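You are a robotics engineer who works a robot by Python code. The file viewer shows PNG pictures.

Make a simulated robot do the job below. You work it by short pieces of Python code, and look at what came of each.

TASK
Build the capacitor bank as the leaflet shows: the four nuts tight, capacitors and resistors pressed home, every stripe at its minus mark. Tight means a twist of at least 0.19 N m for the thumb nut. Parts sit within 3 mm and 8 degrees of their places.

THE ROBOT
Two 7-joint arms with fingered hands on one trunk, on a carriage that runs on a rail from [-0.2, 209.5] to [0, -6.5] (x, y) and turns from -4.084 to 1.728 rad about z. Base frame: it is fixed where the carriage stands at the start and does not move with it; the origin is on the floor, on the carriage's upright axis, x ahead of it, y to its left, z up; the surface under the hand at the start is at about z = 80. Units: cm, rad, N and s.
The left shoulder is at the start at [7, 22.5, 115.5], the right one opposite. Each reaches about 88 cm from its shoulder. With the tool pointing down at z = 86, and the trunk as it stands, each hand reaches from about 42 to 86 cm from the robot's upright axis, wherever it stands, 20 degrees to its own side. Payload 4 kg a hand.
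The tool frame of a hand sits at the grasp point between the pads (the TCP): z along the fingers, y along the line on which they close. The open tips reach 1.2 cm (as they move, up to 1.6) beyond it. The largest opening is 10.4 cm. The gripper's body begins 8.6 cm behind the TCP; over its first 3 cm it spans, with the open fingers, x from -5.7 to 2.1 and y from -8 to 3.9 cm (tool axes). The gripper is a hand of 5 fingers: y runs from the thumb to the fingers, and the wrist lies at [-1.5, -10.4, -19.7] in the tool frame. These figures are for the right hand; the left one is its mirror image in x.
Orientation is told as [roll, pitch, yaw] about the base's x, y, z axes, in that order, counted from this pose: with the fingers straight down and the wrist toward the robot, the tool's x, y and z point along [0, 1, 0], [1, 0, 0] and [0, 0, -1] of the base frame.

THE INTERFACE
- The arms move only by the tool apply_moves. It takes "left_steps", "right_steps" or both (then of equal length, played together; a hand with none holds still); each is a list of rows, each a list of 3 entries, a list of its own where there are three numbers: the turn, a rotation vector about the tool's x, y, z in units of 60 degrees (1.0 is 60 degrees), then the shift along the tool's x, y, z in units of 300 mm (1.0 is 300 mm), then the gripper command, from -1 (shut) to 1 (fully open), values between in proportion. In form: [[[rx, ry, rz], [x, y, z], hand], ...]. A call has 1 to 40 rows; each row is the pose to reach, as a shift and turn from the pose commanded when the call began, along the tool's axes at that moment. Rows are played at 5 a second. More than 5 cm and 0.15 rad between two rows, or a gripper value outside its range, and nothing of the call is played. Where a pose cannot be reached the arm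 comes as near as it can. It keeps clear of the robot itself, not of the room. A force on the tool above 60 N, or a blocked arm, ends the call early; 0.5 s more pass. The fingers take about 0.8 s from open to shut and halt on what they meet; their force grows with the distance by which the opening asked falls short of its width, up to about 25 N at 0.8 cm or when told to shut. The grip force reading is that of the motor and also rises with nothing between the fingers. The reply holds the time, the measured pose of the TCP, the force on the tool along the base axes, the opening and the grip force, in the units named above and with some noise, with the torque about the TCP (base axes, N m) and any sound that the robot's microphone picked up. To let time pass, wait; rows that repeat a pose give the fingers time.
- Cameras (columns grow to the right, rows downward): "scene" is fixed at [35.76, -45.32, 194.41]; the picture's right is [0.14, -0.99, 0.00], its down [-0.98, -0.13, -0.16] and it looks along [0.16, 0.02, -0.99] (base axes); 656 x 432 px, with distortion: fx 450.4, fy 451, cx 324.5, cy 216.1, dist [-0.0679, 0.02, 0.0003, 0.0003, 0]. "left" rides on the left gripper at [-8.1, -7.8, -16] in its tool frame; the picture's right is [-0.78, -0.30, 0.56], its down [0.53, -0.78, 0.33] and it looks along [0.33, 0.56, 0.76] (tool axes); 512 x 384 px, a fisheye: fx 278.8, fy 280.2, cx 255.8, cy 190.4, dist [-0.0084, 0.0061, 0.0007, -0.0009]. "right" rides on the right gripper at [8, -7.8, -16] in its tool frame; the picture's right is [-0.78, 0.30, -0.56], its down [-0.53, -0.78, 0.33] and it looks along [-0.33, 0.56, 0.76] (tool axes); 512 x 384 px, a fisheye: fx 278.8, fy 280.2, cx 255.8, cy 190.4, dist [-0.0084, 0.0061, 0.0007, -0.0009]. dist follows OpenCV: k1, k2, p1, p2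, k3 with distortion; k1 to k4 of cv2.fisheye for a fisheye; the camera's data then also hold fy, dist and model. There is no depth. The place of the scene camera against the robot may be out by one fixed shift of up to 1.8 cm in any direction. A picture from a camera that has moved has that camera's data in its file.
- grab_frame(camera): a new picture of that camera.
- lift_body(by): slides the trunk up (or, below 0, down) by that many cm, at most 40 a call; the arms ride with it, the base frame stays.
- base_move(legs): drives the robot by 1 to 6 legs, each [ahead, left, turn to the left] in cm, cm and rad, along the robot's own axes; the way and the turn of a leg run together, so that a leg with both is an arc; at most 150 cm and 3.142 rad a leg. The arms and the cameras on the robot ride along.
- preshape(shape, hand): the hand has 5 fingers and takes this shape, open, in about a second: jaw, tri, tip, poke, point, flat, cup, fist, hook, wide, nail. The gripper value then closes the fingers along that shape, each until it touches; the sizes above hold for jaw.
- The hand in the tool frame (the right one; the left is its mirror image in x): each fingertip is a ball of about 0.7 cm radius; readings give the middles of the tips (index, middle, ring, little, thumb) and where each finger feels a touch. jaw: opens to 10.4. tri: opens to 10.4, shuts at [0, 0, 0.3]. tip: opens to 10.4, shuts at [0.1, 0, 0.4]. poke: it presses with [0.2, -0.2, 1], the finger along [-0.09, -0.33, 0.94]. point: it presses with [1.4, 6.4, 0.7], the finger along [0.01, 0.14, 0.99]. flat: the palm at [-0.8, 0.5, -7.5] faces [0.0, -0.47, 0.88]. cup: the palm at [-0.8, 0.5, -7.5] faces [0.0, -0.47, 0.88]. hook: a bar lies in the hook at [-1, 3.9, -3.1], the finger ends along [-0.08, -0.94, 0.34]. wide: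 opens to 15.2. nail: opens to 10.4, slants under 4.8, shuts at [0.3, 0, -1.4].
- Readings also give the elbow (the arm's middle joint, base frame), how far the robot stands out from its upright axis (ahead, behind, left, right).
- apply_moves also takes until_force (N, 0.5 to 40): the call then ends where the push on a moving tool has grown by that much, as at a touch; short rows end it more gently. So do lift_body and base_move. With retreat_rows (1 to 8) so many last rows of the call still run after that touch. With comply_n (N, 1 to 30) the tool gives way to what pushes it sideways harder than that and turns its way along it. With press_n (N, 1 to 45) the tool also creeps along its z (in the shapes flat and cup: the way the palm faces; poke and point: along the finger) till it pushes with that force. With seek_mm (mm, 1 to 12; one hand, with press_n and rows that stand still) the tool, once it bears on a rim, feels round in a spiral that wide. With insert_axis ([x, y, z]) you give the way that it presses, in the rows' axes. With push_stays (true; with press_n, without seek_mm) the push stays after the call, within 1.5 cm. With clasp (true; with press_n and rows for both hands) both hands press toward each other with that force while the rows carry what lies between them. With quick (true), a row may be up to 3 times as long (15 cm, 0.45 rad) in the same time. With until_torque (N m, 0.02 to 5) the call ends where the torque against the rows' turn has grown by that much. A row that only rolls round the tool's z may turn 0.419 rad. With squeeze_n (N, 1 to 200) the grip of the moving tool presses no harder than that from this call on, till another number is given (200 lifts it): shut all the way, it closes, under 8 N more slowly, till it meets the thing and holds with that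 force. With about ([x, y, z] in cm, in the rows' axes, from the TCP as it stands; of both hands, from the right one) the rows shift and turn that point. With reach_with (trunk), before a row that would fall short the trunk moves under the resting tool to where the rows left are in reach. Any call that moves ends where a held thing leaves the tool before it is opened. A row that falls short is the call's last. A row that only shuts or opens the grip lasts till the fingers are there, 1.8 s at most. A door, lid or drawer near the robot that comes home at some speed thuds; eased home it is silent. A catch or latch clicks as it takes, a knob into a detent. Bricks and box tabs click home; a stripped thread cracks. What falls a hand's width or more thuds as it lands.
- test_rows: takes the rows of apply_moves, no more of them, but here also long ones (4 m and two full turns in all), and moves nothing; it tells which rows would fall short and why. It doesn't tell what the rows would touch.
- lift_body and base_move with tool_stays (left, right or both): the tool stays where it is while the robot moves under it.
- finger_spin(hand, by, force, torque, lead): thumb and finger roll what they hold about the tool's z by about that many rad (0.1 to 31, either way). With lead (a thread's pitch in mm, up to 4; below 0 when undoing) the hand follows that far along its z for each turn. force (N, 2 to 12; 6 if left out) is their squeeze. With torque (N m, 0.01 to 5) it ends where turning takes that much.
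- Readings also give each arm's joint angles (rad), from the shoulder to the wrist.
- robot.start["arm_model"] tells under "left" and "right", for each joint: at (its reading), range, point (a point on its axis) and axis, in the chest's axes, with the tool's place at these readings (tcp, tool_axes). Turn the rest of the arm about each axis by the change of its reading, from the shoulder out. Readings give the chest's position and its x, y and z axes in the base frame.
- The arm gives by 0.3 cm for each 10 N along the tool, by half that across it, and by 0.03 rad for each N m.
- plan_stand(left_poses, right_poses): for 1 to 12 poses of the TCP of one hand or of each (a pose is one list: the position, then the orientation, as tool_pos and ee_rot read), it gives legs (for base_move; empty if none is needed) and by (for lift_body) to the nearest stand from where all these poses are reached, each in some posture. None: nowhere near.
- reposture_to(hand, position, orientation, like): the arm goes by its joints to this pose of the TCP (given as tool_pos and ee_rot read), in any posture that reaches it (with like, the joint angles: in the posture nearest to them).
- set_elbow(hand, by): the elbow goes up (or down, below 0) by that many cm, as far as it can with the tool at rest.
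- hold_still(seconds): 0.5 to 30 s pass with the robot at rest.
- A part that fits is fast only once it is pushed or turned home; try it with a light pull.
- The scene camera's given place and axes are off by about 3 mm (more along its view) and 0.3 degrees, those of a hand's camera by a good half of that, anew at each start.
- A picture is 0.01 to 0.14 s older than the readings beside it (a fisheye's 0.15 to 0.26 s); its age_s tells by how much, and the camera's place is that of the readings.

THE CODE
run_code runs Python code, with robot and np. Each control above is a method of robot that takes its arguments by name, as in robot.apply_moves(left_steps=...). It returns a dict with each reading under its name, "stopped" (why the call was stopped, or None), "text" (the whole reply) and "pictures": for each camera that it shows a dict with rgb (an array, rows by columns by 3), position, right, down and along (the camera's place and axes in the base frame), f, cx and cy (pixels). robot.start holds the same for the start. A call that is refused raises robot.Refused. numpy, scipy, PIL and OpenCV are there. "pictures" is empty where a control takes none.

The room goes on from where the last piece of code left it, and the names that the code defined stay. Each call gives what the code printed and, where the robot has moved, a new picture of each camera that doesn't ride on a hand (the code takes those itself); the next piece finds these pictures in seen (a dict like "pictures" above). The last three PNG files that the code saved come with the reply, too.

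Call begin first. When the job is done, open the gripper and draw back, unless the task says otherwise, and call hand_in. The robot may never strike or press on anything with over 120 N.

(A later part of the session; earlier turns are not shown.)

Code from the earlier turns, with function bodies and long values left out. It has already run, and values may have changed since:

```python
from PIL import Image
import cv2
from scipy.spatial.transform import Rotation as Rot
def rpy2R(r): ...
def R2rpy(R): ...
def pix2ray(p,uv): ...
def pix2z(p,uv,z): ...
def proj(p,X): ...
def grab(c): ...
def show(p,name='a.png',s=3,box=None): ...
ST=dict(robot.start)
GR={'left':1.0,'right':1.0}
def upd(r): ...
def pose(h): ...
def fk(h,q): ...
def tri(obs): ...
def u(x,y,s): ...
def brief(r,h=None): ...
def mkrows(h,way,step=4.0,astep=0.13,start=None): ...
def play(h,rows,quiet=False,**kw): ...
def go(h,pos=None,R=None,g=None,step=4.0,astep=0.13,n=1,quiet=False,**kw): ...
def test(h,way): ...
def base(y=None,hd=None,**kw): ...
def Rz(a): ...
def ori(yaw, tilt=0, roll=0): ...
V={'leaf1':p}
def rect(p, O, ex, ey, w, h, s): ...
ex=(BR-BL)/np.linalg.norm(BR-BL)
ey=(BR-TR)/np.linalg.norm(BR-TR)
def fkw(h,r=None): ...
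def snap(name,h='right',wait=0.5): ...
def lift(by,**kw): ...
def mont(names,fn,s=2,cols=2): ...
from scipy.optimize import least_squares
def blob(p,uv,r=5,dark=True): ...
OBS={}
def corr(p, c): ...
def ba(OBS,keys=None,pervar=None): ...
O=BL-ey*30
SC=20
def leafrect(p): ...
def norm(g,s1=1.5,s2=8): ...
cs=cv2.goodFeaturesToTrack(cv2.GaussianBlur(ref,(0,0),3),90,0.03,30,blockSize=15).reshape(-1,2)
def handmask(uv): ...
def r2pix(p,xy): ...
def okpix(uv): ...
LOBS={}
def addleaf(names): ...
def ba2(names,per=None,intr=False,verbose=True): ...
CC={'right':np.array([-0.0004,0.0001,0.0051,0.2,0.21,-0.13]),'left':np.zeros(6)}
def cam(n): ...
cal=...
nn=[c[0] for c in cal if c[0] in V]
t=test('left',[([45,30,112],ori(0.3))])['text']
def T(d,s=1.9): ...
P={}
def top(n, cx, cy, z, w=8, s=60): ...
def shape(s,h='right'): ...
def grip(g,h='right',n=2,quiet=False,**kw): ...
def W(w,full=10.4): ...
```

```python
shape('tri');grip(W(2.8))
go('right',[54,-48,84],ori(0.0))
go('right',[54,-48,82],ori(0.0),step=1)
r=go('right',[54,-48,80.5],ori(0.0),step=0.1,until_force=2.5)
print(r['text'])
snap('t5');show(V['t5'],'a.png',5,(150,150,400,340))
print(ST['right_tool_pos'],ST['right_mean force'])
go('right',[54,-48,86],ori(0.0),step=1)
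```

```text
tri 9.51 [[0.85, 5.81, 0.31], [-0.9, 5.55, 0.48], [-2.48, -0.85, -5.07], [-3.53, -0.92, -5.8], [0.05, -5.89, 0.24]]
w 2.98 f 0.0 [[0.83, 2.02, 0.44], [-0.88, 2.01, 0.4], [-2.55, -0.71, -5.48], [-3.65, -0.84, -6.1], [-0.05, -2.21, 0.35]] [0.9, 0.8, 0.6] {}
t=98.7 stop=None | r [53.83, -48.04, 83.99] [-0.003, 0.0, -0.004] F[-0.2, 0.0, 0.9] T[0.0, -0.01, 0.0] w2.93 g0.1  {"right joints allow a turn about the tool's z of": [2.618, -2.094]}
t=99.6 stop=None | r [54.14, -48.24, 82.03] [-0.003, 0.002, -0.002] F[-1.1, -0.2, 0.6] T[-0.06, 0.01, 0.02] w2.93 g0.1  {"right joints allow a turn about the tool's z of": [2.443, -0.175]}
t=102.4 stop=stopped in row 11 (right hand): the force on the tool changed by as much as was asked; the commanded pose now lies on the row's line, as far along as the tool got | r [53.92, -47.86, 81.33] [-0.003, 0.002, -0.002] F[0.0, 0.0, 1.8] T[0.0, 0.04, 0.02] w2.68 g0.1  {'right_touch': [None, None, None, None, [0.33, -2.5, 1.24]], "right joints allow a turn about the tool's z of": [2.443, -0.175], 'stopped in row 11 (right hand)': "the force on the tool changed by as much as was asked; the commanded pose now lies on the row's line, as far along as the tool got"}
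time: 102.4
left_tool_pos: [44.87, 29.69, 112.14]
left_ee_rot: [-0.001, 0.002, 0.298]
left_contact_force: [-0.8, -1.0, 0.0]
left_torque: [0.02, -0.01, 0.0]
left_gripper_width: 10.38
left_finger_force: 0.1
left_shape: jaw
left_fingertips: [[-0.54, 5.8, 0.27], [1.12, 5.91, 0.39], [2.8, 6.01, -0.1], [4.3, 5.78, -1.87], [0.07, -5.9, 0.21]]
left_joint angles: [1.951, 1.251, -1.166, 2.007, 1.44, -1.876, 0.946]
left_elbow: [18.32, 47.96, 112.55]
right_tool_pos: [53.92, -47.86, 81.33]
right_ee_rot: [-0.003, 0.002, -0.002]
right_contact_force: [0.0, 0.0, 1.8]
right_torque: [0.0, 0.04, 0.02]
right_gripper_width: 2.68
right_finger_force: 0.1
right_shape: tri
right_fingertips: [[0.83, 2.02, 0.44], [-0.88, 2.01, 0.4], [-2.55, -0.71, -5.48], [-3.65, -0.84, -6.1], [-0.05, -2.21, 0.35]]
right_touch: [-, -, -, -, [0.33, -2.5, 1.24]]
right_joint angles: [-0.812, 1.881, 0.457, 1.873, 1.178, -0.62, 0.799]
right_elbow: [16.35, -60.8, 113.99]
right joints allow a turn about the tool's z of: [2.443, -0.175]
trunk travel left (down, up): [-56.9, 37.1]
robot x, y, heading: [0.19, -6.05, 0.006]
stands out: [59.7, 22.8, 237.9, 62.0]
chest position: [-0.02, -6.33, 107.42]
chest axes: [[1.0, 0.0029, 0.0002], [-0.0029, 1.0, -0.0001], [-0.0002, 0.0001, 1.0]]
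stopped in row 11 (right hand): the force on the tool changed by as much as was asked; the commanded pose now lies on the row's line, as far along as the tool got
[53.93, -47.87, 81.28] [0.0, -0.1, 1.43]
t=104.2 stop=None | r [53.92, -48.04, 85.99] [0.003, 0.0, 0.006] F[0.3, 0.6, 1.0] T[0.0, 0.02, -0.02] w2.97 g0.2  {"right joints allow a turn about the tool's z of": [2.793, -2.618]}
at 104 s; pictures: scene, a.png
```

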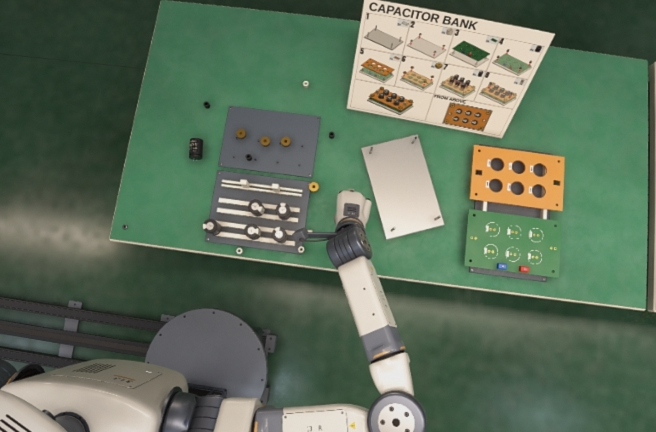

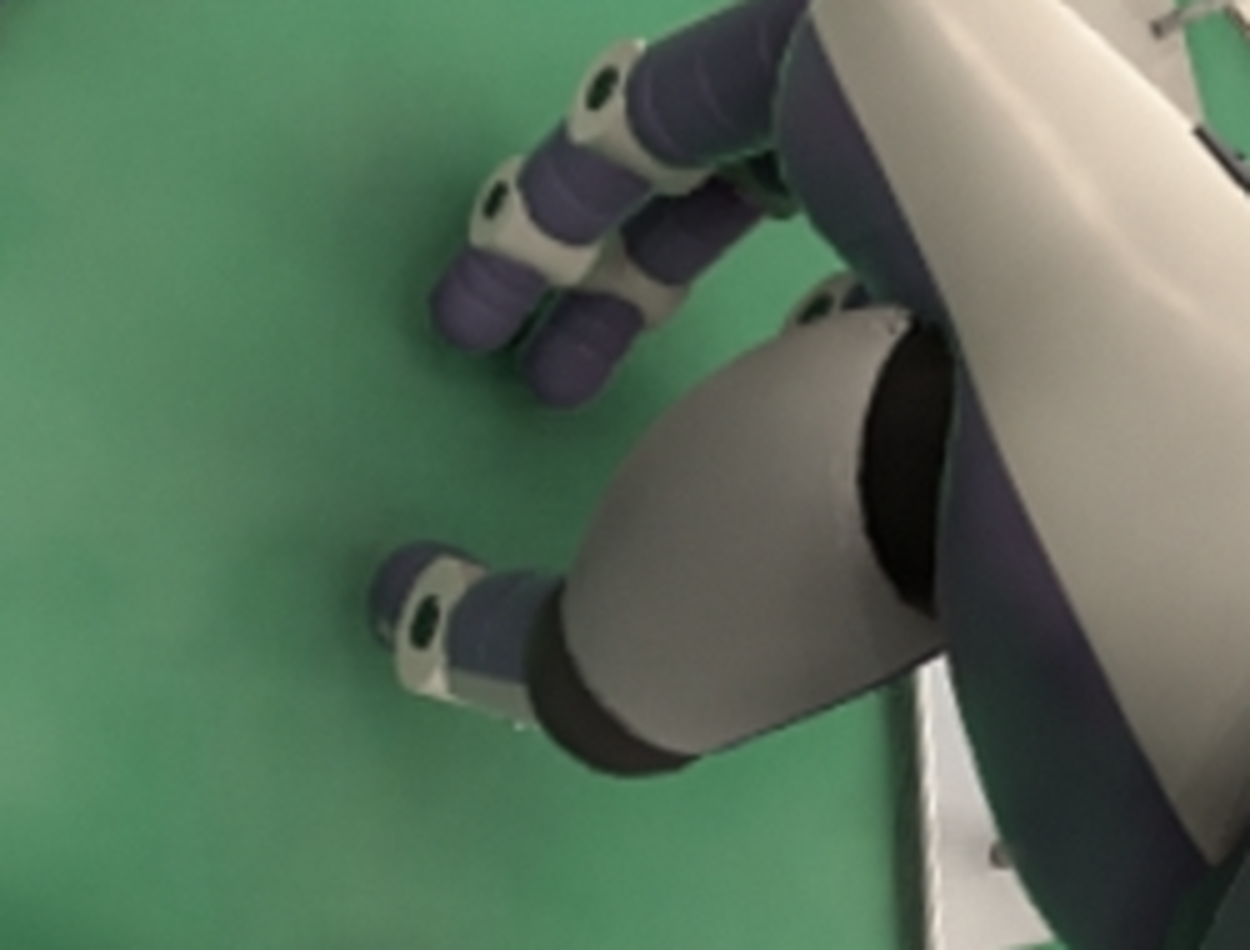

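```python
def rel(h,d=(0,0,0),rv=(0,0,0),n=1,g=None,quiet=True,hold=0,**kw):
    # d, rv in base axes
    p0,Ra=pose(h);g=GR[h] if g is None else g
    rows=[[(Ra.T@np.array(rv,float)*s/(np.pi/3)).tolist(),(Ra.T@np.array(d,float)*s/30).tolist(),float(GR[h]+(g-GR[h])*s)] for s in list(np.arange(1,n+1)/n)+[1]*hold]
    return play(h,rows,quiet,**kw)
acc=np.array(ST['right_tool_pos'])
for d in [(0,0,0),(0,0,-.3),(0,0,-.3),(0,0,-.3),(0,0,-.3),(0.05,0,0),(0.05,0,0),(0.05,0,0),(-0.05,0,0),(-0.05,0,0),(-0.05,0,0),(0,0.05,0),(0,0.05,0),(0,-0.05,0),(0,-0.05,0),(0,0,-1),(0,0,1),(0,0,1),(0,0,-1)]:
    r=rel('right',d);acc=acc+d
    print(d,(np.array(r['right_tool_pos'])-acc).round(2),r['right_ee_rot'],r['right_elbow'],r['time'])
```

```text
(0, 0, 0) [ 0.02 -0.01 -0.01] [0.003, 0.0, 0.006] [15.04, -61.43, 114.23] 104.5
(0, 0, -0.3) [ 0.1  -0.13 -0.05] [0.003, 0.0, 0.006] [14.95, -61.2, 114.21] 105.2
(0, 0, -0.3) [ 0.02 -0.15  0.  ] [0.003, 0.0, 0.006] [14.92, -61.2, 114.15] 105.7
(0, 0, -0.3) [-0.01 -0.07 -0.1 ] [0.003, 0.002, 0.006] [14.99, -61.45, 114.12] 106.2
(0, 0, -0.3) [ 0.07 -0.05 -0.1 ] [0.003, 0.002, 0.006] [15.37, -61.03, 114.25] 106.7
(0.05, 0, 0) [ 0.17 -0.14 -0.11] [0.003, 0.002, 0.006] [14.97, -61.08, 114.33] 107.2
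(0.05, 0, 0) [ 0.12 -0.14 -0.1 ] [0.003, 0.0, 0.006] [14.97, -61.08, 114.33] 107.5
(0.05, 0, 0) [ 0.09 -0.09 -0.06] [0.003, 0.0, 0.006] [15.44, -61.18, 114.09] 107.9
(-0.05, 0, 0) [ 0.14 -0.1  -0.05] [0.003, 0.0, 0.006] [15.44, -61.18, 114.09] 108.2
(-0.05, 0, 0) [ 0.2  -0.1   0.03] [0.003, 0.0, 0.006] [15.32, -61.17, 114.25] 108.7
(-0.05, 0, 0) [ 0.26 -0.09  0.02] [0.003, 0.0, 0.006] [15.32, -61.17, 114.25] 109.0
(0, 0.05, 0) [ 0.25 -0.14  0.03] [0.003, 0.0, 0.006] [15.32, -61.17, 114.25] 109.3
(0, 0.05, 0) [ 0.18 -0.03 -0.04] [0.003, 0.0, 0.006] [15.32, -61.17, 114.25] 109.7
(0, -0.05, 0) [ 0.18  0.02 -0.05] [0.003, 0.0, 0.006] [15.32, -61.17, 114.25] 110.0
(0, -0.05, 0) [ 0.12 -0.09  0.03] [0.003, 0.0, 0.006] [15.32, -61.17, 114.25] 110.5
(0, 0, -1) [ 0.11 -0.19 -0.05] [0.003, 0.002, 0.006] [15.69, -61.17, 114.11] 111.1
(0, 0, 1) [ 0.13 -0.1   0.01] [0.003, 0.0, 0.006] [15.5, -60.84, 114.11] 111.7
(0, 0, 1) [ 0.07 -0.11 -0.15] [0.003, 0.0, 0.006] [15.07, -61.18, 114.2] 112.3
(0, 0, -1) [ 0.16 -0.09 -0.09] [0.003, 0.002, 0.006] [15.16, -60.94, 114.19] 112.9
at 113 s; pictures: scene
```

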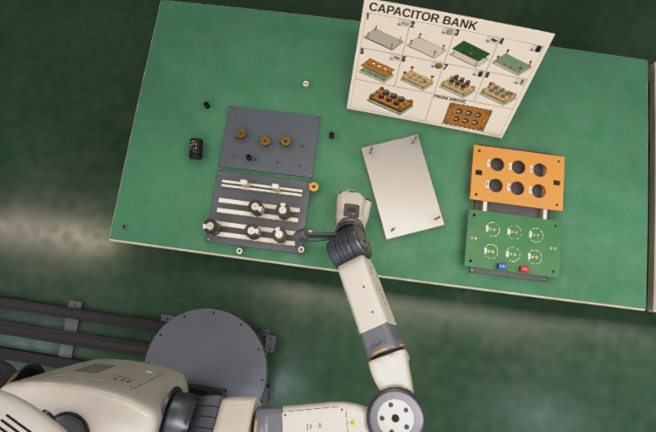

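```python
go('right',[56,-50,94],ori(-0.2),quiet=True)
base(hd=0.45,tool_stays='right')
go('right',[72,-60,93],ori(-0.4))
acc=np.zeros(3);log=[]
for i,d in enumerate([(0,0,0),(0,0,-.5),(0,0,-.5),(0.05,0,0),(0.05,0,0),(-0.1,0,0),(0,0.1,0),(0,-0.1,0),(0,0,1),(-1,0,0),(1,0,0),(0,1,0),(0,-1,0)]):
    r=rel('right',d);acc=acc+d;snap('f%d'%i,wait=0.6);log.append((acc.copy(),np.array(ST['right_tool_pos']),ST['right_ee_rot']))
# pose by tracking against f0
p0=cam('f0');g0=cv2.cvtColor(p0['rgb'],cv2.COLOR_RGB2GRAY)
nz=np.cross(ex,ey)
pts=cv2.goodFeaturesToTrack(g0,300,0.02,6).reshape(-1,2);d=pix2ray(p0,pts);t=((O-p0['position'])@nz)/(d@nz);Xl=p0['position']+d*t[:,None]
a=(Xl-O)@ex;b=(Xl-O)@ey;m=(a>1)&(a<41)&(b>1)&(b<29)&np.array([okpix(q) for q in pts]);pts=pts[m];Xl=Xl[m];print(len(pts))
for i in range(len(log)):
    g=cv2.cvtColor(V['f%d'%i]['rgb'],cv2.COLOR_RGB2GRAY)
    q,st,er=cv2.calcOpticalFlowPyrLK(g0,g,pts.astype(np.float32),None,winSize=(15,15))
    def res(x):
        Rm=Rot.from_rotvec(x[:3]).as_matrix();pp=dict(p0)
        pp['position']=p0['tp']+x[3:]+Rm@(p0['position']-p0['tp'])
        for k in('right','down','along'): pp[k]=Rm@p0[k]
        return (proj(pp,Xl)-q).ravel()
    s=least_squares(res,np.zeros(6),loss='soft_l1',f_scale=0.1)
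    print(log[i][0].round(2),'vision-cmd',(s.x[3:]-log[i][0]).round(3),s.x[:3].round(4),'read-cmd',(log[i][1]-log[0][1]-log[i][0]).round(2),np.std(s.fun).round(2))
```

```text
t=118.0 stop=None | l [24.79, 45.67, 112.23] [0.0, 0.002, 0.746] F[-0.5, -1.2, -0.7] T[0.01, 0.01, -0.02] w10.38 g0.1 | r [56.06, -49.57, 94.24] [-0.002, -0.009, -0.193] F[-0.7, -0.1, -1.6] T[0.01, -0.01, 0.04] w2.98 g0.0  
[0.4, -6.59, 0.447] [-0.05, -6.39, 107.33]
t=119.5 stop=None | r [71.95, -59.94, 92.92] [0.005, 0.005, -0.404] F[0.0, 0.8, -0.1] T[0.0, 0.0, -0.04] w2.98 g0.0  {"right joints allow a turn about the tool's z of": [1.571, -0.698]}
131
[0. 0. 0.] vision-cmd [0. 0. 0.] [0. 0. 0.] read-cmd [0. 0. 0.] 0.0
[ 0.   0.  -0.5] vision-cmd [-0.06  -0.055  0.033] [ 0.0008 -0.0004  0.0002] read-cmd [-0.22  0.04  0.14] 0.25
[ 0.  0. -1.] vision-cmd [-0.04  -0.043 -0.034] [ 0.0002  0.001  -0.0002] read-cmd [-0.25  0.05  0.03] 0.13
[ 0.05  0.   -1.  ] vision-cmd [-0.081 -0.136  0.052] [ 0.0005  0.0008 -0.0004] read-cmd [-0.15 -0.03  0.07] 0.07
[ 0.1  0.  -1. ] vision-cmd [-0.033 -0.134  0.054] [ 0.0004  0.0005 -0.0005] read-cmd [-0.11 -0.01  0.18] 0.08
[ 0.  0. -1.] vision-cmd [-0.034 -0.14   0.052] [ 0.0004  0.0006 -0.0005] read-cmd [-0.06 -0.05 -0.01] 0.09
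[ 0.   0.1 -1. ] vision-cmd [-0.044 -0.144  0.053] [ 0.0005  0.0007 -0.0003] read-cmd [-0.06 -0.    0.1 ] 0.08
[ 0.  0. -1.] vision-cmd [-0.03  -0.139  0.056] [ 0.0004  0.0004 -0.0004] read-cmd [-0.18 -0.11  0.09] 0.08
[0. 0. 0.] vision-cmd [-0.109 -0.158  0.095] [-0.0002 -0.0001 -0.0002] read-cmd [-0.2  -0.23  0.24] 0.07
[-1.  0.  0.] vision-cmd [-0.038 -0.131  0.046] [-0.0001  0.0001 -0.001 ] read-cmd [-0.05 -0.06 -0.02] 0.09
[0. 0. 0.] vision-cmd [-0.074 -0.174  0.148] [ 0.0001 -0.0002  0.0002] read-cmd [-0.13 -0.22  0.18] 0.06
[0. 1. 0.] vision-cmd [-0.037 -0.157  0.112] [-0.0001  0.001  -0.0003] read-cmd [-0.13 -0.11  0.09] 0.13
[0. 0. 0.] vision-cmd [-0.036 -0.146  0.099] [ 0.0001 -0.0002 -0.0001] read-cmd [-0.09 -0.14  0.16] 0.05
at 134 s; pictures: scene
```

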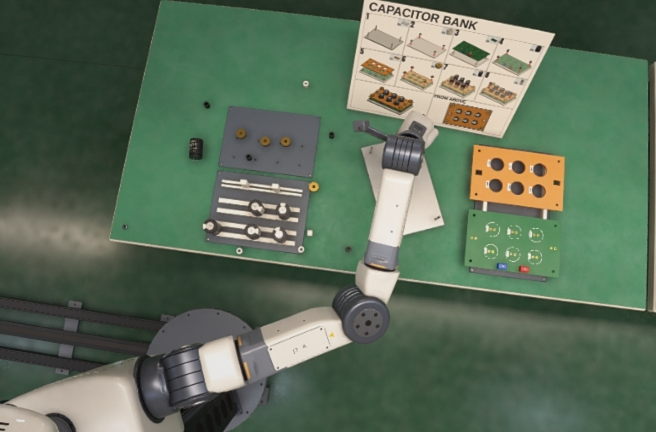

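```python
Ms=[];Cs=[]
for n,p in V.items():
    if 'tp' in p:
        m=p['tR'].T@(p['position']-p['tp']);C=p['tR'].T@np.stack([p['right'],p['down'],p['along']],1);Ms.append(m);Cs.append(C)
Ms=np.array(Ms);print(Ms.round(2).tolist());print(Ms.mean(0),Ms.std(0))
Cm=Rot.from_matrix(np.array(Cs)).mean();print(Cm.as_matrix().T);print((Rot.from_matrix(np.array(Cs))*Cm.inv()).as_rotvec().std(0))
print([l[2] for l in log])
```

```text
[[7.83, -7.79, -16.07], [8.0, -7.63, -15.95], [7.98, -7.79, -16.13], [8.01, -7.65, -15.98], [7.97, -7.86, -15.94], [7.91, -7.72, -15.85], [7.86, -7.76, -16.05], [7.96, -7.83, -15.87], [8.07, -7.82, -15.93], [7.87, -7.75, -15.89], [7.92, -7.83, -16.06], [7.88, -8.01, -16.08], [7.9, -7.76, -16.05], [7.88, -7.88, -15.9], [8.07, -7.97, -15.95], [8.13, -7.83, -16.01], [8.11, -7.93, -15.89], [7.94, -7.69, -16.11], [7.94, -7.69, -16.11], [7.94, -7.69, -16.11], [7.94, -7.69, -16.11], [7.94, -7.69, -16.11], [7.86, -7.7, -15.9], [7.94, -8.05, -15.95], [7.9, -7.8, -16.04], [7.86, -7.78, -15.84], [7.8, -7.84, -15.89], [7.86, -7.75, -15.85], [7.79, -7.86, -16.11], [7.8, -7.9, -15.97], [7.92, -7.76, -16.0], [8.09, -7.86, -15.84], [7.84, -7.91, -16.01], [8.05, -8.0, -15.92], [7.94, -7.84, -16.02], [7.96, -7.94, -16.0]]
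[  7.93454765  -7.81152708 -15.98525706] [0.08666906 0.10478893 0.09007039]
[[-0.77677422  0.29614996 -0.55580303]
 [-0.53476245 -0.77630946  0.33372554]
 [-0.33264235  0.55645199  0.76138706]]
[0.0013928  0.00171751 0.00119985]
[[0.001, 0.003, -0.404], [0.001, 0.003, -0.404], [0.001, 0.003, -0.404], [0.001, 0.003, -0.404], [0.001, 0.003, -0.404], [0.001, 0.003, -0.404], [0.001, 0.003, -0.404], [0.001, 0.003, -0.404], [0.001, 0.003, -0.404], [0.001, 0.003, -0.404], [0.001, 0.003, -0.404], [0.001, 0.003, -0.404], [0.001, 0.003, -0.404]]
at 134 s; pictures: none, as the robot has not moved
```

```python
MOUNT={'right':(np.array([7.95,-7.81,-15.99]),Cm.as_matrix())}
Mx=np.diag([-1,1,1.]);_C=Mx@Cm.as_matrix()@Mx
MOUNT['left']=(np.array([-8.1,-7.8,-16.0]),_C)
def mpose(h): return np.array(ST[h+'_tool_pos'],float), rpy2R(ST[h+'_ee_rot'])
EST={}
def ereset(h=None):
    for k in ([h] if h else ['left','right']):
        p,R=mpose(k);EST[k]={'p':p,'R':R,'P':0.09**2,'Q':0.003**2,'last':p.copy(),'lastc':None}
def emeas(h,p,R,sp=0.075,sr=0.002):
    e=EST[h];d=p-e['p'];rv=Rot.from_matrix(R@e['R'].T).as_rotvec()
    if np.linalg.norm(d)>0.55: e['P']=0.3**2
    if np.linalg.norm(rv)>0.02: e['Q']=0.02**2
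    k=e['P']/(e['P']+sp**2);e['p']=e['p']+k*d;e['P']*=1-k
    k=e['Q']/(e['Q']+sr**2);e['R']=Rot.from_rotvec(k*rv).as_matrix()@e['R'];e['Q']*=1-k
def pose(h): return EST[h]['p'].copy(),EST[h]['R'].copy()
def play(h,rows,quiet=False,free=True,**kw):
    r=upd(robot.apply_moves(**{h+'_steps':rows},**kw));GR[h]=rows[-1][2]
    e=EST[h]
    if r['stopped'] or any(k in kw for k in('press_n','comply_n','seek_mm','about','reach_with')): ereset(h)
    else:
        rv=np.array(rows[-1][0])*np.pi/3;d=np.array(rows[-1][1])*30
        e['p']=e['p']+e['R']@d;e['R']=e['R']@Rot.from_rotvec(rv).as_matrix()
        D=np.linalg.norm(d);A=np.linalg.norm(rv)
        if D>0 or A>0:
            e['P']+=0.012**2+(0.004*D)**2+(0.1*A)**2;e['Q']+=0.0003**2+(0.0001*D)**2+(0.004*A)**2
        p,R=mpose(h)
        if free and np.linalg.norm(p-e['last'])>0.04 and np.linalg.norm(r[h+'_contact_force'])<3.0: emeas(h,p,R,0.08+0.004*D,0.002+0.0003*D+0.004*A);e['last']=p
    if not quiet or r['stopped']: brief(r,h)
    return r
def brief(r,h=None):
    s='t=%.1f '%(r.get('time',-1))+('STOP: %s '%r['stopped'] if r.get('stopped') else '')
    for k in ([h] if h else ['left','right']):
        s+='| %s %s %s F%s T%s w%.2f g%.1f '%(k[0],r[k+'_tool_pos'],r[k+'_ee_rot'],r[k+'_contact_force'],r[k+'_torque'],r[k+'_gripper_width'],r[k+'_finger_force'])
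    known=set(robot.start.keys())
    ex={k:v for k,v in r.items() if k not in known and 'joints allow' not in k and not k.startswith('stopped') and not (h and k.startswith({'left':'right','right':'left'}[h]))}
    print(s,ex if ex else '')
def campose(h,tp,tR,p=None):
    m,C=MOUNT[h];q=dict(p or V['d1']);q['position']=tp+tR@m;q['right'],q['down'],q['along']=(tR@C).T;q['tp']=tp;q['tR']=tR;q['hand']=h;return q
def snap(name,h='right',wait=0.6,navg=1,loaded=False):
    if wait: upd(robot.hold_still(seconds=wait))
    p=dict(grab(h));m,C=MOUNT[h];e=EST[h]
    if navg>1: p['rgb']=np.mean([p['rgb']]+[grab(h)['rgb'] for i in range(navg-1)],0).round().astype(np.uint8)
    Cc=np.stack([p['right'],p['down'],p['along']],1);U,_,Vt=np.linalg.svd(Cc);tR=U@Vt@C.T;tp=p['position']-tR@m
    mp,mR=mpose(h)
    if loaded:
        tp=(tp+mp)/2
    else:
        if e['lastc'] is None or np.linalg.norm(tp-e['lastc'])>0.04: emeas(h,tp,tR,0.075,0.0012);e['lastc']=tp.copy()
        if np.linalg.norm(mp-e['last'])>0.04: emeas(h,mp,mR);e['last']=mp
        ep,eR=pose(h);tp=0.7*ep+0.15*tp+0.15*mp;tR=Rot.from_matrix([eR,tR]).mean().as_matrix()
    p['raw']=(p['position'],Cc);p=campose(h,tp,tR,p);p['tips']=np.array(ST[h+'_fingertips']);V[name]=p;return p
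_base=base;_lift=lift
def base(y=None,hd=None,**kw):
    r=_base(y,hd,**kw);upd(robot.hold_still(seconds=0.6));ereset();return r
def lift(by,**kw):
    r=_lift(by,**kw);upd(robot.hold_still(seconds=0.6));ereset();return r
ereset()
def safe(h,ps,R,**kw):
    t=test(h,[(ps,R)])['text']
    if not t.startswith('every'): raise RuntimeError(t)
    return go(h,ps,R,**kw)
grip(W(4))
cal=[('g1',[70,-62,89],ori(-0.6)),('g2',[70,-56,89],ori(0.2)),('g3',[62,-64,89],ori(-0.4)),('g4',[56,-68,89],ori(0.2)),('g5',[56,-66,89],ori(-1.0)),('g6',[66,-60,89],ori(-1.3))]
for nm,ps,R in cal:
    try:
        safe('right',ps,R,quiet=True);snap(nm,wait=0.8,navg=2);print(nm,pose('right')[0].round(2),ST['right_tool_pos'],ST['right_joint angles'])
    except RuntimeError as e: print(nm,e)
nn=[c[0] for c in cal if c[0] in V]
mont(nn,'a.png',1.25,3)
```

```text
w 3.66 f 0.0 [[0.94, 2.68, 0.41], [-0.88, 2.74, 0.42], [-2.55, -0.71, -5.48], [-3.65, -0.84, -6.1], [0.03, -2.77, 0.26]] [0.2, 0.7, 0.4] {}
g1 [ 69.97 -62.12  88.99] [69.87, -62.12, 89.05] [-0.262, 1.295, 0.719, 1.262, 0.834, -1.328, 0.524]
g2 [ 69.93 -55.98  88.95] [69.91, -56.0, 88.92] [-0.178, 1.269, 0.726, 1.199, 1.285, -1.319, -0.339]
g3 [ 61.96 -64.01  88.97] [61.93, -63.92, 88.94] [-0.375, 1.058, 1.143, 1.452, 0.826, -1.489, 0.134]
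g4 [ 56.04 -67.93  89.03] [56.0, -67.87, 89.05] [-0.454, 1.066, 1.408, 1.206, 1.162, -1.625, -0.688]
g5 [ 55.97 -65.98  89.01] [55.89, -65.97, 89.02] [-0.405, 0.969, 1.178, 1.653, 0.464, -1.723, 0.665]
g6 [ 66.08 -59.93  88.97] [66.07, -59.9, 88.98] [-0.14, 1.311, 0.518, 1.414, 0.59, -1.742, 1.288]
at 149 s; pictures: scene, a.png
```

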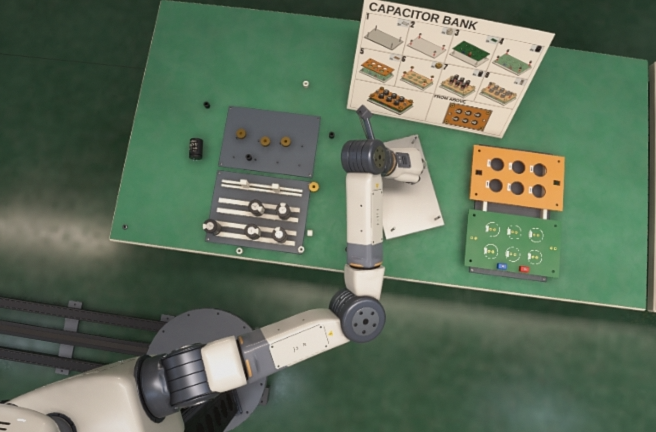

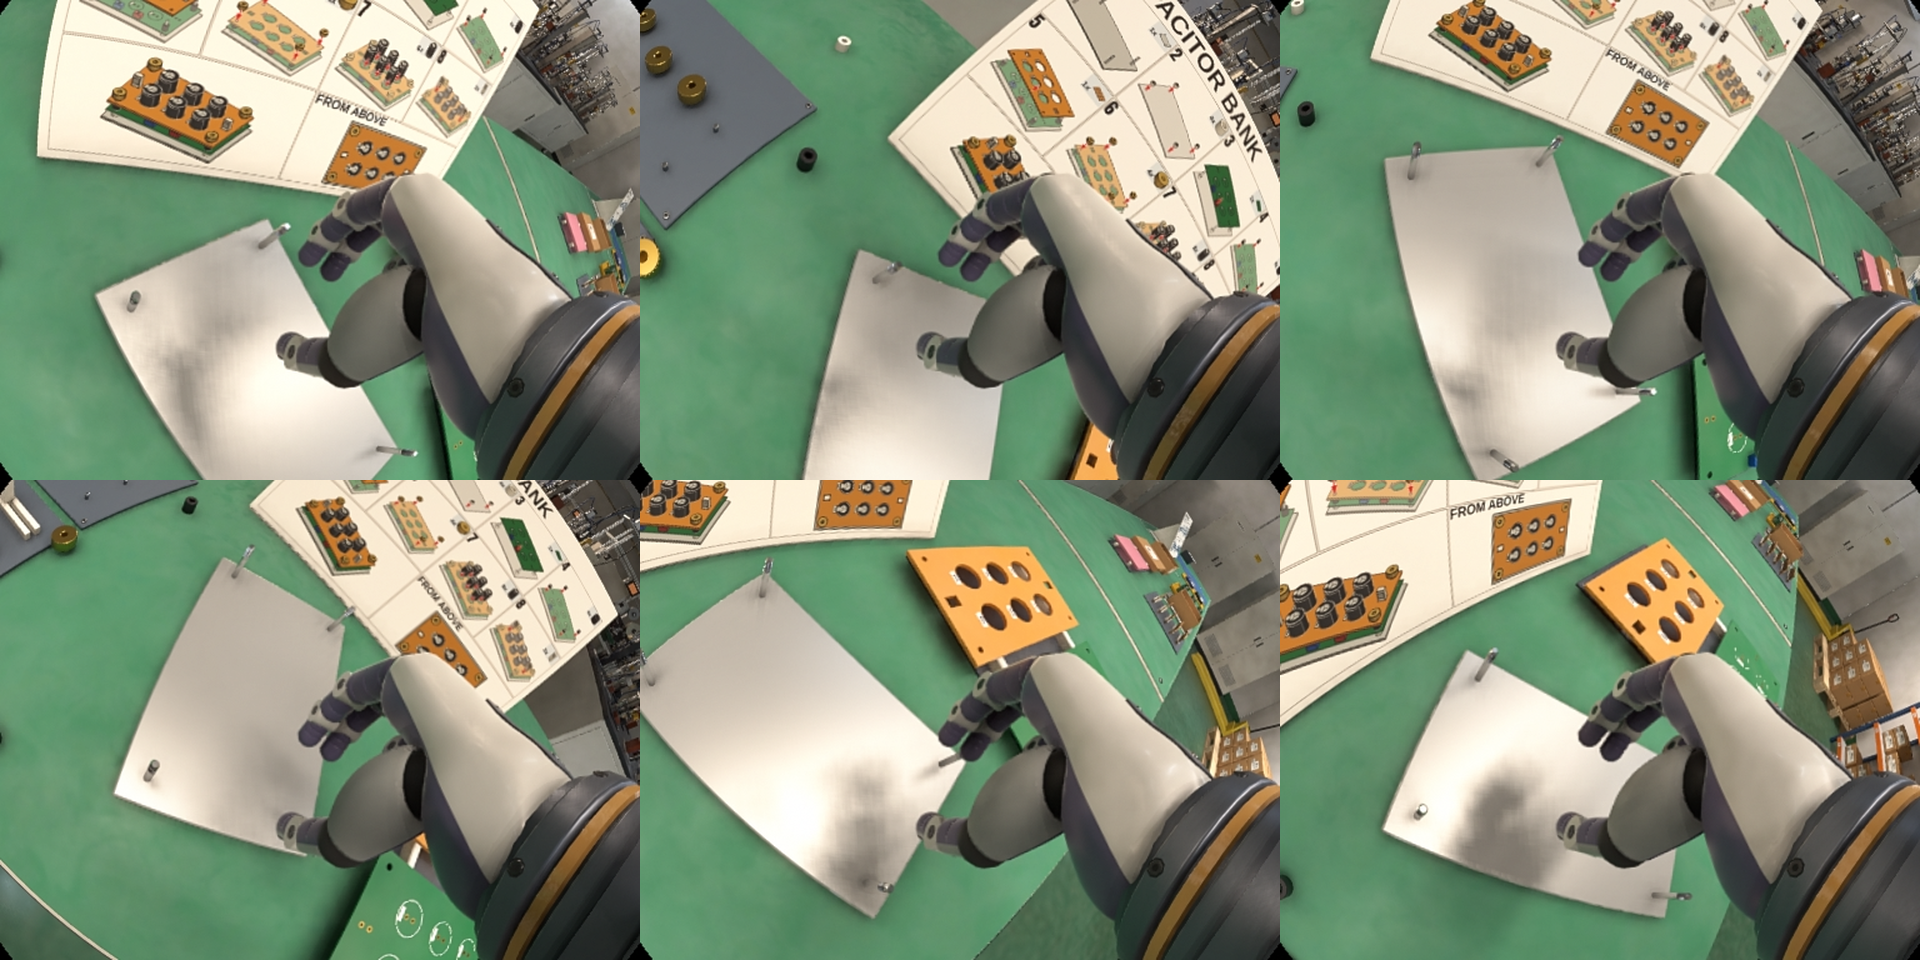

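```python
from PIL import ImageDraw
STUD={'TL':np.array([71.5,-53.0]),'TR':np.array([76.1,-64.0]),'BR':np.array([56.1,-71.9]),'BL':np.array([51.7,-60.9])}
def vcam(p,X,half=3.0,N=300):
    # virtual pinhole aimed at X, world-up is up
    z=np.array(X,float)-p['position'];D=np.linalg.norm(z);z/=D
    x=np.cross(z,[0,0,1.]);x/=np.linalg.norm(x);y=np.cross(z,x)
    im=rect(p,np.array(X)-half*x-half*y,x,y,2*half,2*half,N/(2*half))
    def to(Y):
        Y=np.array(Y,float).reshape(-1,3)-p['position'];Y=Y*(D/(Y@z))[:,None]
        return (np.stack([Y@x,Y@y],1)+half)*N/(2*half)-.5
    def back(a,b):
        return proj(p,np.array(X)+x*((a+.5)*2*half/N-half)+y*((b+.5)*2*half/N-half))
    return np.ascontiguousarray(im),to,back
def circ(c,r,n=40,ax=None):
    t=np.linspace(0,2*np.pi,n+1)
    if ax is None: return np.array(c)+r*np.stack([np.cos(t),np.sin(t),0*t],1)
    a=np.cross(ax,[1,0.1,0.05]);a/=np.linalg.norm(a);b=np.cross(ax,a)
    return np.array(c)+r*(np.outer(np.cos(t),a)+np.outer(np.sin(t),b))
def poly(im,pts,col=(255,0,0)):
    cv2.polylines(im,[np.round(np.array(pts)*16).astype(np.int32)],False,col,1,cv2.LINE_AA,4)
def tile(ims,cols,fn):
    h,w=ims[0].shape[:2];rows=(len(ims)+cols-1)//cols;M=np.zeros((rows*h,cols*w,3),np.uint8)
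    for i,m in enumerate(ims): M[i//cols*h:i//cols*h+h,i%cols*w:i%cols*w+w]=m
    Image.fromarray(M).save(fn)
def label(im,s): cv2.putText(im,s,(3,14),cv2.FONT_HERSHEY_SIMPLEX,0.5,(255,255,0),1,cv2.LINE_AA);return im
SV=[('TL','g1'),('TL','g2'),('TL','g3'),('TL','g4'),('TL','g6'),('TR','g1'),('TR','g3'),('TR','g4'),('TR','g5'),('TR','g6'),('BR','g1'),('BR','g3'),('BR','g6'),('BR','c3'),('BR','c4'),('BL','g3'),('BL','g4'),('BL','g5'),('BL','c1'),('BL','c3')]
ims=[];BK=[]
for s,n in SV:
    im,to,back=vcam(cam(n),[*STUD[s],83],2.25,360);BK.append(back)
    poly(im,to(circ([*STUD[s],84.5],0.45)));ims.append(label(im,s+n))
tile(ims,5,'a.png')
```

```text
at 149 s; pictures: a.png
```

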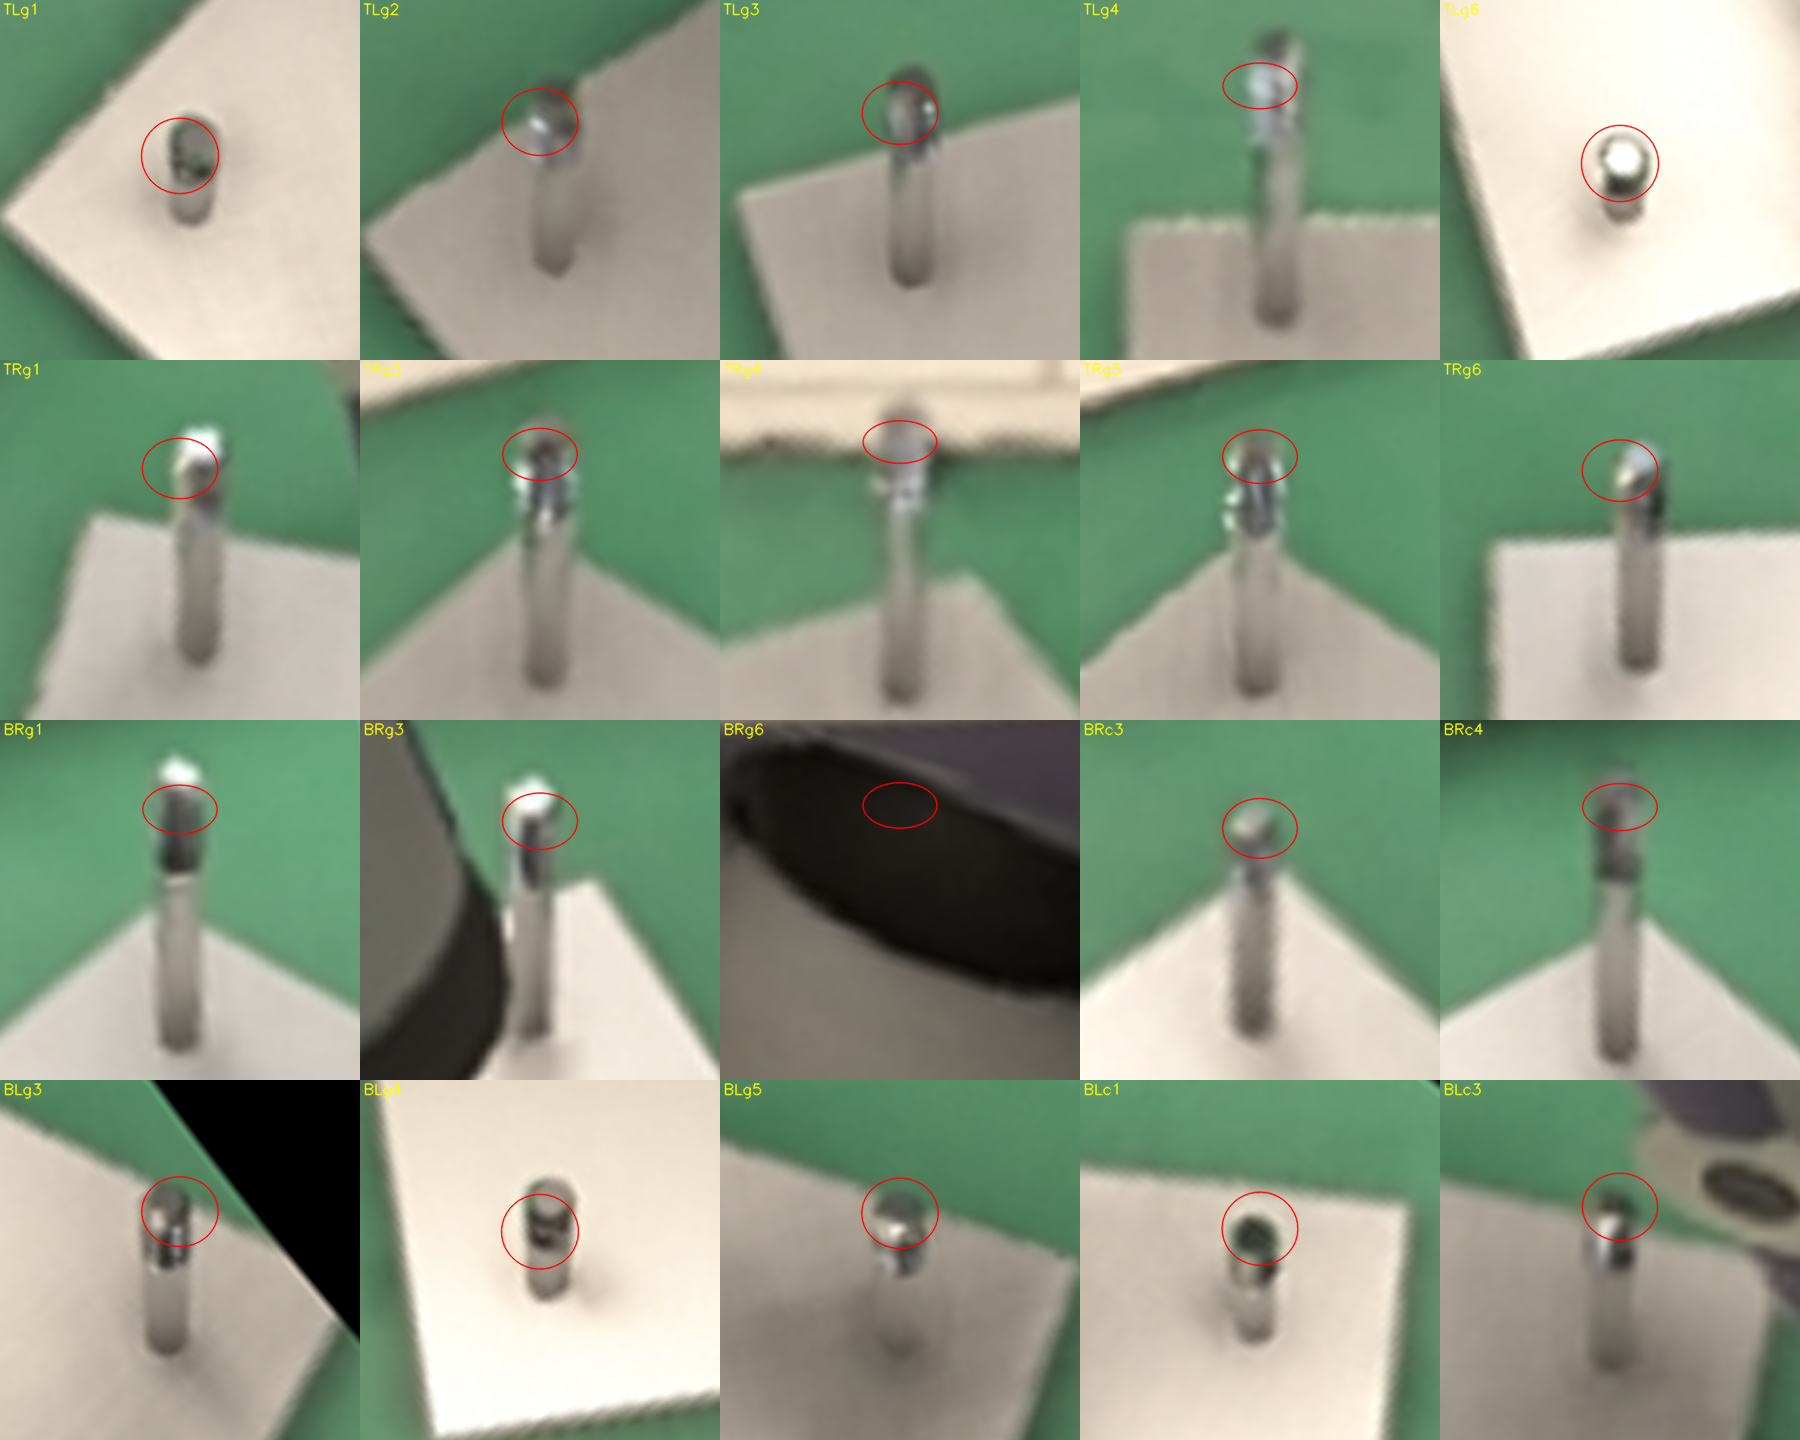

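```python
tops=[(195,139),(197,97),(192,84),(201,44),(183,158),(202,83),(186,72),(185,56),(176,85),(203,97),(180,53),(171,75),None,(173,100),(177,65),(167,123),(191,118),(180,131),(172,154),(172,130)]
SO=[(s,n,b(*t)) for (s,n),b,t in zip(SV,BK,tops) if t]
addleaf(['g1','g2','g3','g4','g6','e1','e5','e6'])
del OBS['oNR']['c2']
GEN={k:dict(v) for k,v in OBS.items() if k[0] in 'og'}
def studs(x):
    cx,cy,th,a,b,z=x;e1=np.array([np.cos(th),np.sin(th)]);e2=np.array([-np.sin(th),np.cos(th)])
    return {k:np.r_[np.array([cx,cy])+i*a/2*e1+j*b/2*e2,z] for k,(i,j) in {'TL':(1,1),'TR':(1,-1),'BR':(-1,-1),'BL':(-1,1)}.items()}
def ba3(names):
    ks=[k for k in LOBS if sum(n in names for n in LOBS[k])>=2]
    ok=[k for k in GEN if sum(n in names for n in GEN[k])>=2]
    X0=np.array([tri([(V[n],uv) for n,uv in GEN[k].items()])[0] for k in ok])
    ab0=np.array([(cs[k]+.5)/SC for k in ks]);nz=np.cross(ex,ey);nv=len(names)
    idx={n:([i for i,k in enumerate(ks) if n in LOBS[k]],[i for i,k in enumerate(ok) if n in GEN[k]],[o for o in SO if o[1]==n]) for n in names}
    tg={n:np.array([LOBS[ks[i]][n] for i in idx[n][0]]+[GEN[ok[i]][n] for i in idx[n][1]]+[o[2] for o in idx[n][2]]) for n in names}
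    wt={n:np.array([1/.12]*len(idx[n][0])+[1/.3]*len(idx[n][1])+[1/.5]*len(idx[n][2]))[:,None] for n in names}
    sp=np.array([[.001]*3+[.05]*3 if n[0]=='g' else [.0012]*3+[.067]*3 for n in names])
    def unpack(x): return x[:6],x[6:12],x[12:15],x[15:15+6*nv].reshape(-1,6),x[15+6*nv:15+6*nv+2*len(ks)].reshape(-1,2),x[15+6*nv+2*len(ks):].reshape(-1,3)
    def res(x):
        c,sx,pl_,pv,ab,X=unpack(x);SP=studs(sx)
        P=O+ab[:,:1]*ex+ab[:,1:]*ey+(pl_[0]+pl_[1]*ab[:,:1]+pl_[2]*ab[:,1:])*nz;o=[]
        for j,n in enumerate(names):
            o.append((proj(corr(V[n],c+pv[j]),np.r_[P[idx[n][0]],X[idx[n][1]],np.array([SP[q[0]] for q in idx[n][2]]).reshape(-1,3)])-tg[n])*wt[n])
        return np.r_[np.concatenate(o).ravel(),c[:3]/0.004,c[3:]/0.2,(pv/sp).ravel()]
    s=least_squares(res,np.r_[np.zeros(6),63.9,-62.5,0.38,21.3,11.8,84.7,np.zeros(3+6*nv),ab0.ravel(),X0.ravel()],loss='soft_l1',x_scale='jac',max_nfev=25)
    c,sx,pl_,pv,ab,X=unpack(s.x);sd=np.sqrt(np.diag(np.linalg.pinv(s.jac.T@s.jac)))
    print('cost',round(s.cost,1),'c',c.round(4),'sd',sd[:6].round(4));print(sx.round(3),sd[6:12].round(3));print((pv/sp).std(0))
    print({k:x.round(2).tolist() for k,x in zip(ok,X)})
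    return c,sx,dict(zip(names,pv))
c,SX,pv=ba3(['d%d'%i for i in range(1,10)]+['b2','c1','c2','c3','c4','g1','g2','g3','g4','g5','g6','e1','e5','e6'])
print(studs(SX))
```

```text
g1 21
g2 31
g3 16
g4 31
g6 13
e1 20
e5 47
e6 33
cost 154.6 c [ 0.0009 -0.0007  0.0013  0.0793  0.0239 -0.141 ] sd [0.0009 0.001  0.0011 0.0621 0.0622 0.0764]
[ 64.016 -62.246   0.381  20.99   11.626  85.24 ] [0.059 0.051 0.002 0.062 0.047 0.104]
[0.48414237 0.39675565 0.76866246 1.24430741 1.05275818 1.76541303]
{'oFL': [75.56, -80.91, 82.71], 'oNL': [63.9, -80.9, 82.76], 'oFR': [75.47, -101.44, 83.18], 'oNR': [64.05, -102.75, 82.38], 'gFL': [58.49, -80.99, 82.47], 'gNL': [46.91, -80.9, 82.63]}
{'TL': array([ 71.59754479, -52.94828677,  85.24002056]), 'TR': array([ 75.91938461, -63.74084162,  85.24002056]), 'BR': array([ 56.43366765, -71.54382697,  85.24002056]), 'BL': array([ 52.11182784, -60.75127212,  85.24002056])}
at 149 s; pictures: none, as the robot has not moved
```

```python
CC['right']=c.copy()
ims=[]
for n in ['t1','t3','t5','g3']:
    p=V[n];q=cam(campose('right',p['tp'],p['tR'],p))
    im,to,back=vcam(q,p['tp'],4,480)
    for t in p['tips'][[0,1,4]]:
        X=p['tp']+p['tR']@t;ax=X-q['position'];poly(im,to(circ(X,0.7,ax=ax/np.linalg.norm(ax))))
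    ims.append(im)
tile(ims,4,'a.png')
SP=studs(SX)
shape('tip');grip(W(4))
R=ori(-0.3)
tip=np.array(ST['right_fingertips'][0]);print(tip)
tgt=SP['BL'].copy();tgt[2]=87
safe('right',tgt-R@tip+[0,0,1.5],R,quiet=True);go('right',tgt-R@tip-[0,0,0.5],R,step=1,quiet=True)
r=rel('right',(0,0,-2),n=30,until_force=2)
r=upd(robot.hold_still(seconds=0.6));brief(r,'right');print(ST['right_fingertips'])
snap('t6',loaded=True);print(V['t6']['tp'])
rel('right',(0,0,3),n=3)
```

```text
tip 9.4 [[0.04, 5.37, 0.36], [-0.86, -0.35, -4.36], [-2.55, -0.71, -5.48], [-3.65, -0.84, -6.1], [0.03, -5.8, 0.14]]
w 4.03 f 0.0 [[-0.01, 2.75, 0.37], [-0.85, -0.39, -4.69], [-2.55, -0.71, -5.48], [-3.63, -0.78, -6.26], [0.0, -2.74, 0.3]] [0.3, 0.8, 0.5] {}
[-0.01  2.75  0.37]
t=157.5 STOP: stopped in row 11 (right hand): the force on the tool changed by as much as was asked; the commanded pose now lies on the row's line, as far along as the tool got | r [49.67, -59.69, 86.39] [0.003, 0.003, -0.302] F[0.0, -0.6, 0.9] T[0.03, 0.02, 0.02] w3.84 g0.0  {'right_touch': [[-0.16, 2.9, 1.18], None, None, None, None]}
t=158.1 | r [49.67, -59.69, 86.39] [0.003, 0.003, -0.302] F[0.3, -0.2, 0.6] T[-0.02, -0.01, 0.0] w4.19 g0.1  {'right_mean force': [0.44, 0.01, 0.29], 'right_touch': [[-0.14, 2.88, 1.12], None, None, None, None]}
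[[-0.01, 2.64, 0.45], [-0.85, -0.39, -4.69], [-2.55, -0.71, -5.48], [-3.63, -0.78, -6.26], [0.0, -2.74, 0.3]]
[ 49.67430667 -59.72572514  86.33333438]
at 160 s; pictures: scene, a.png
```

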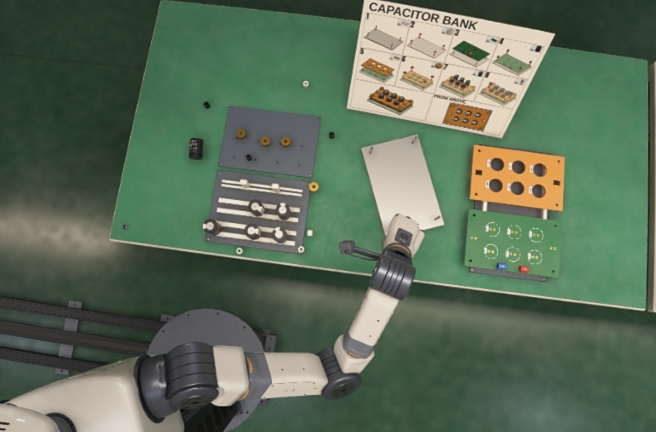

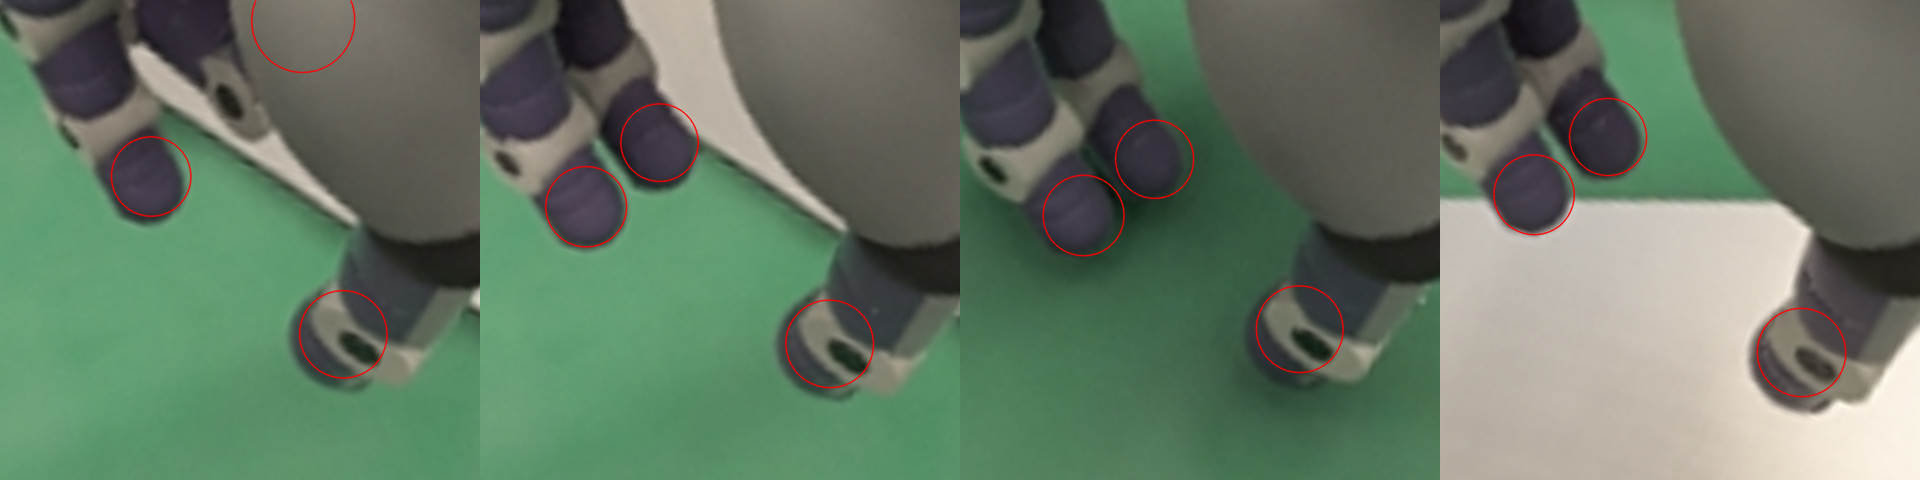

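```python
shape('tri');grip(W(2.6))
go('right',[50,-55,92],ori(-0.2),quiet=True)
t=test('right',[([44.2,-38.7,92],ori(0.0)),([44.2,-38.7,81.5],ori(0.0))]);print(t['text'])
if t['text'].startswith('every'):
    go('right',[44.2,-40,90],ori(0.0));snap('h1');print(ST['right_joint angles'],ST['right_elbow'])
    show(V['h1'],'a.png',2.5)
```

```text
tri 10.11 [[0.85, 5.57, 0.39], [-1.02, 5.39, 0.44], [-2.55, -0.71, -5.48], [-3.63, -0.78, -6.26], [0.02, -5.93, 0.22]]
w 2.48 f 0.0 [[0.82, 1.97, 0.44], [-0.82, 2.04, 0.49], [-2.48, -0.78, -5.6], [-3.53, -0.81, -6.09], [0.03, -2.01, 0.28]] [0.3, 0.2, -0.3] {}
every row is in reach
right fingertips at the last pose, as now bent (base frame): [[46.2, -37.9, 81.1], [46.2, -39.6, 81.1], [43.5, -41.2, 87.0], [43.4, -42.3, 87.6], [42.1, -38.7, 81.2]]
t=164.9 | r [44.23, -40.18, 89.83] [-0.002, -0.004, -0.004] F[0.2, 0.4, 0.2] T[0.01, -0.01, 0.02] w2.48 g0.0  
[-0.712, 0.693, 1.37, 2.48, 1.152, -1.716, 0.375] [11.7, -51.64, 88.27]
at 165 s; pictures: scene, a.png
```

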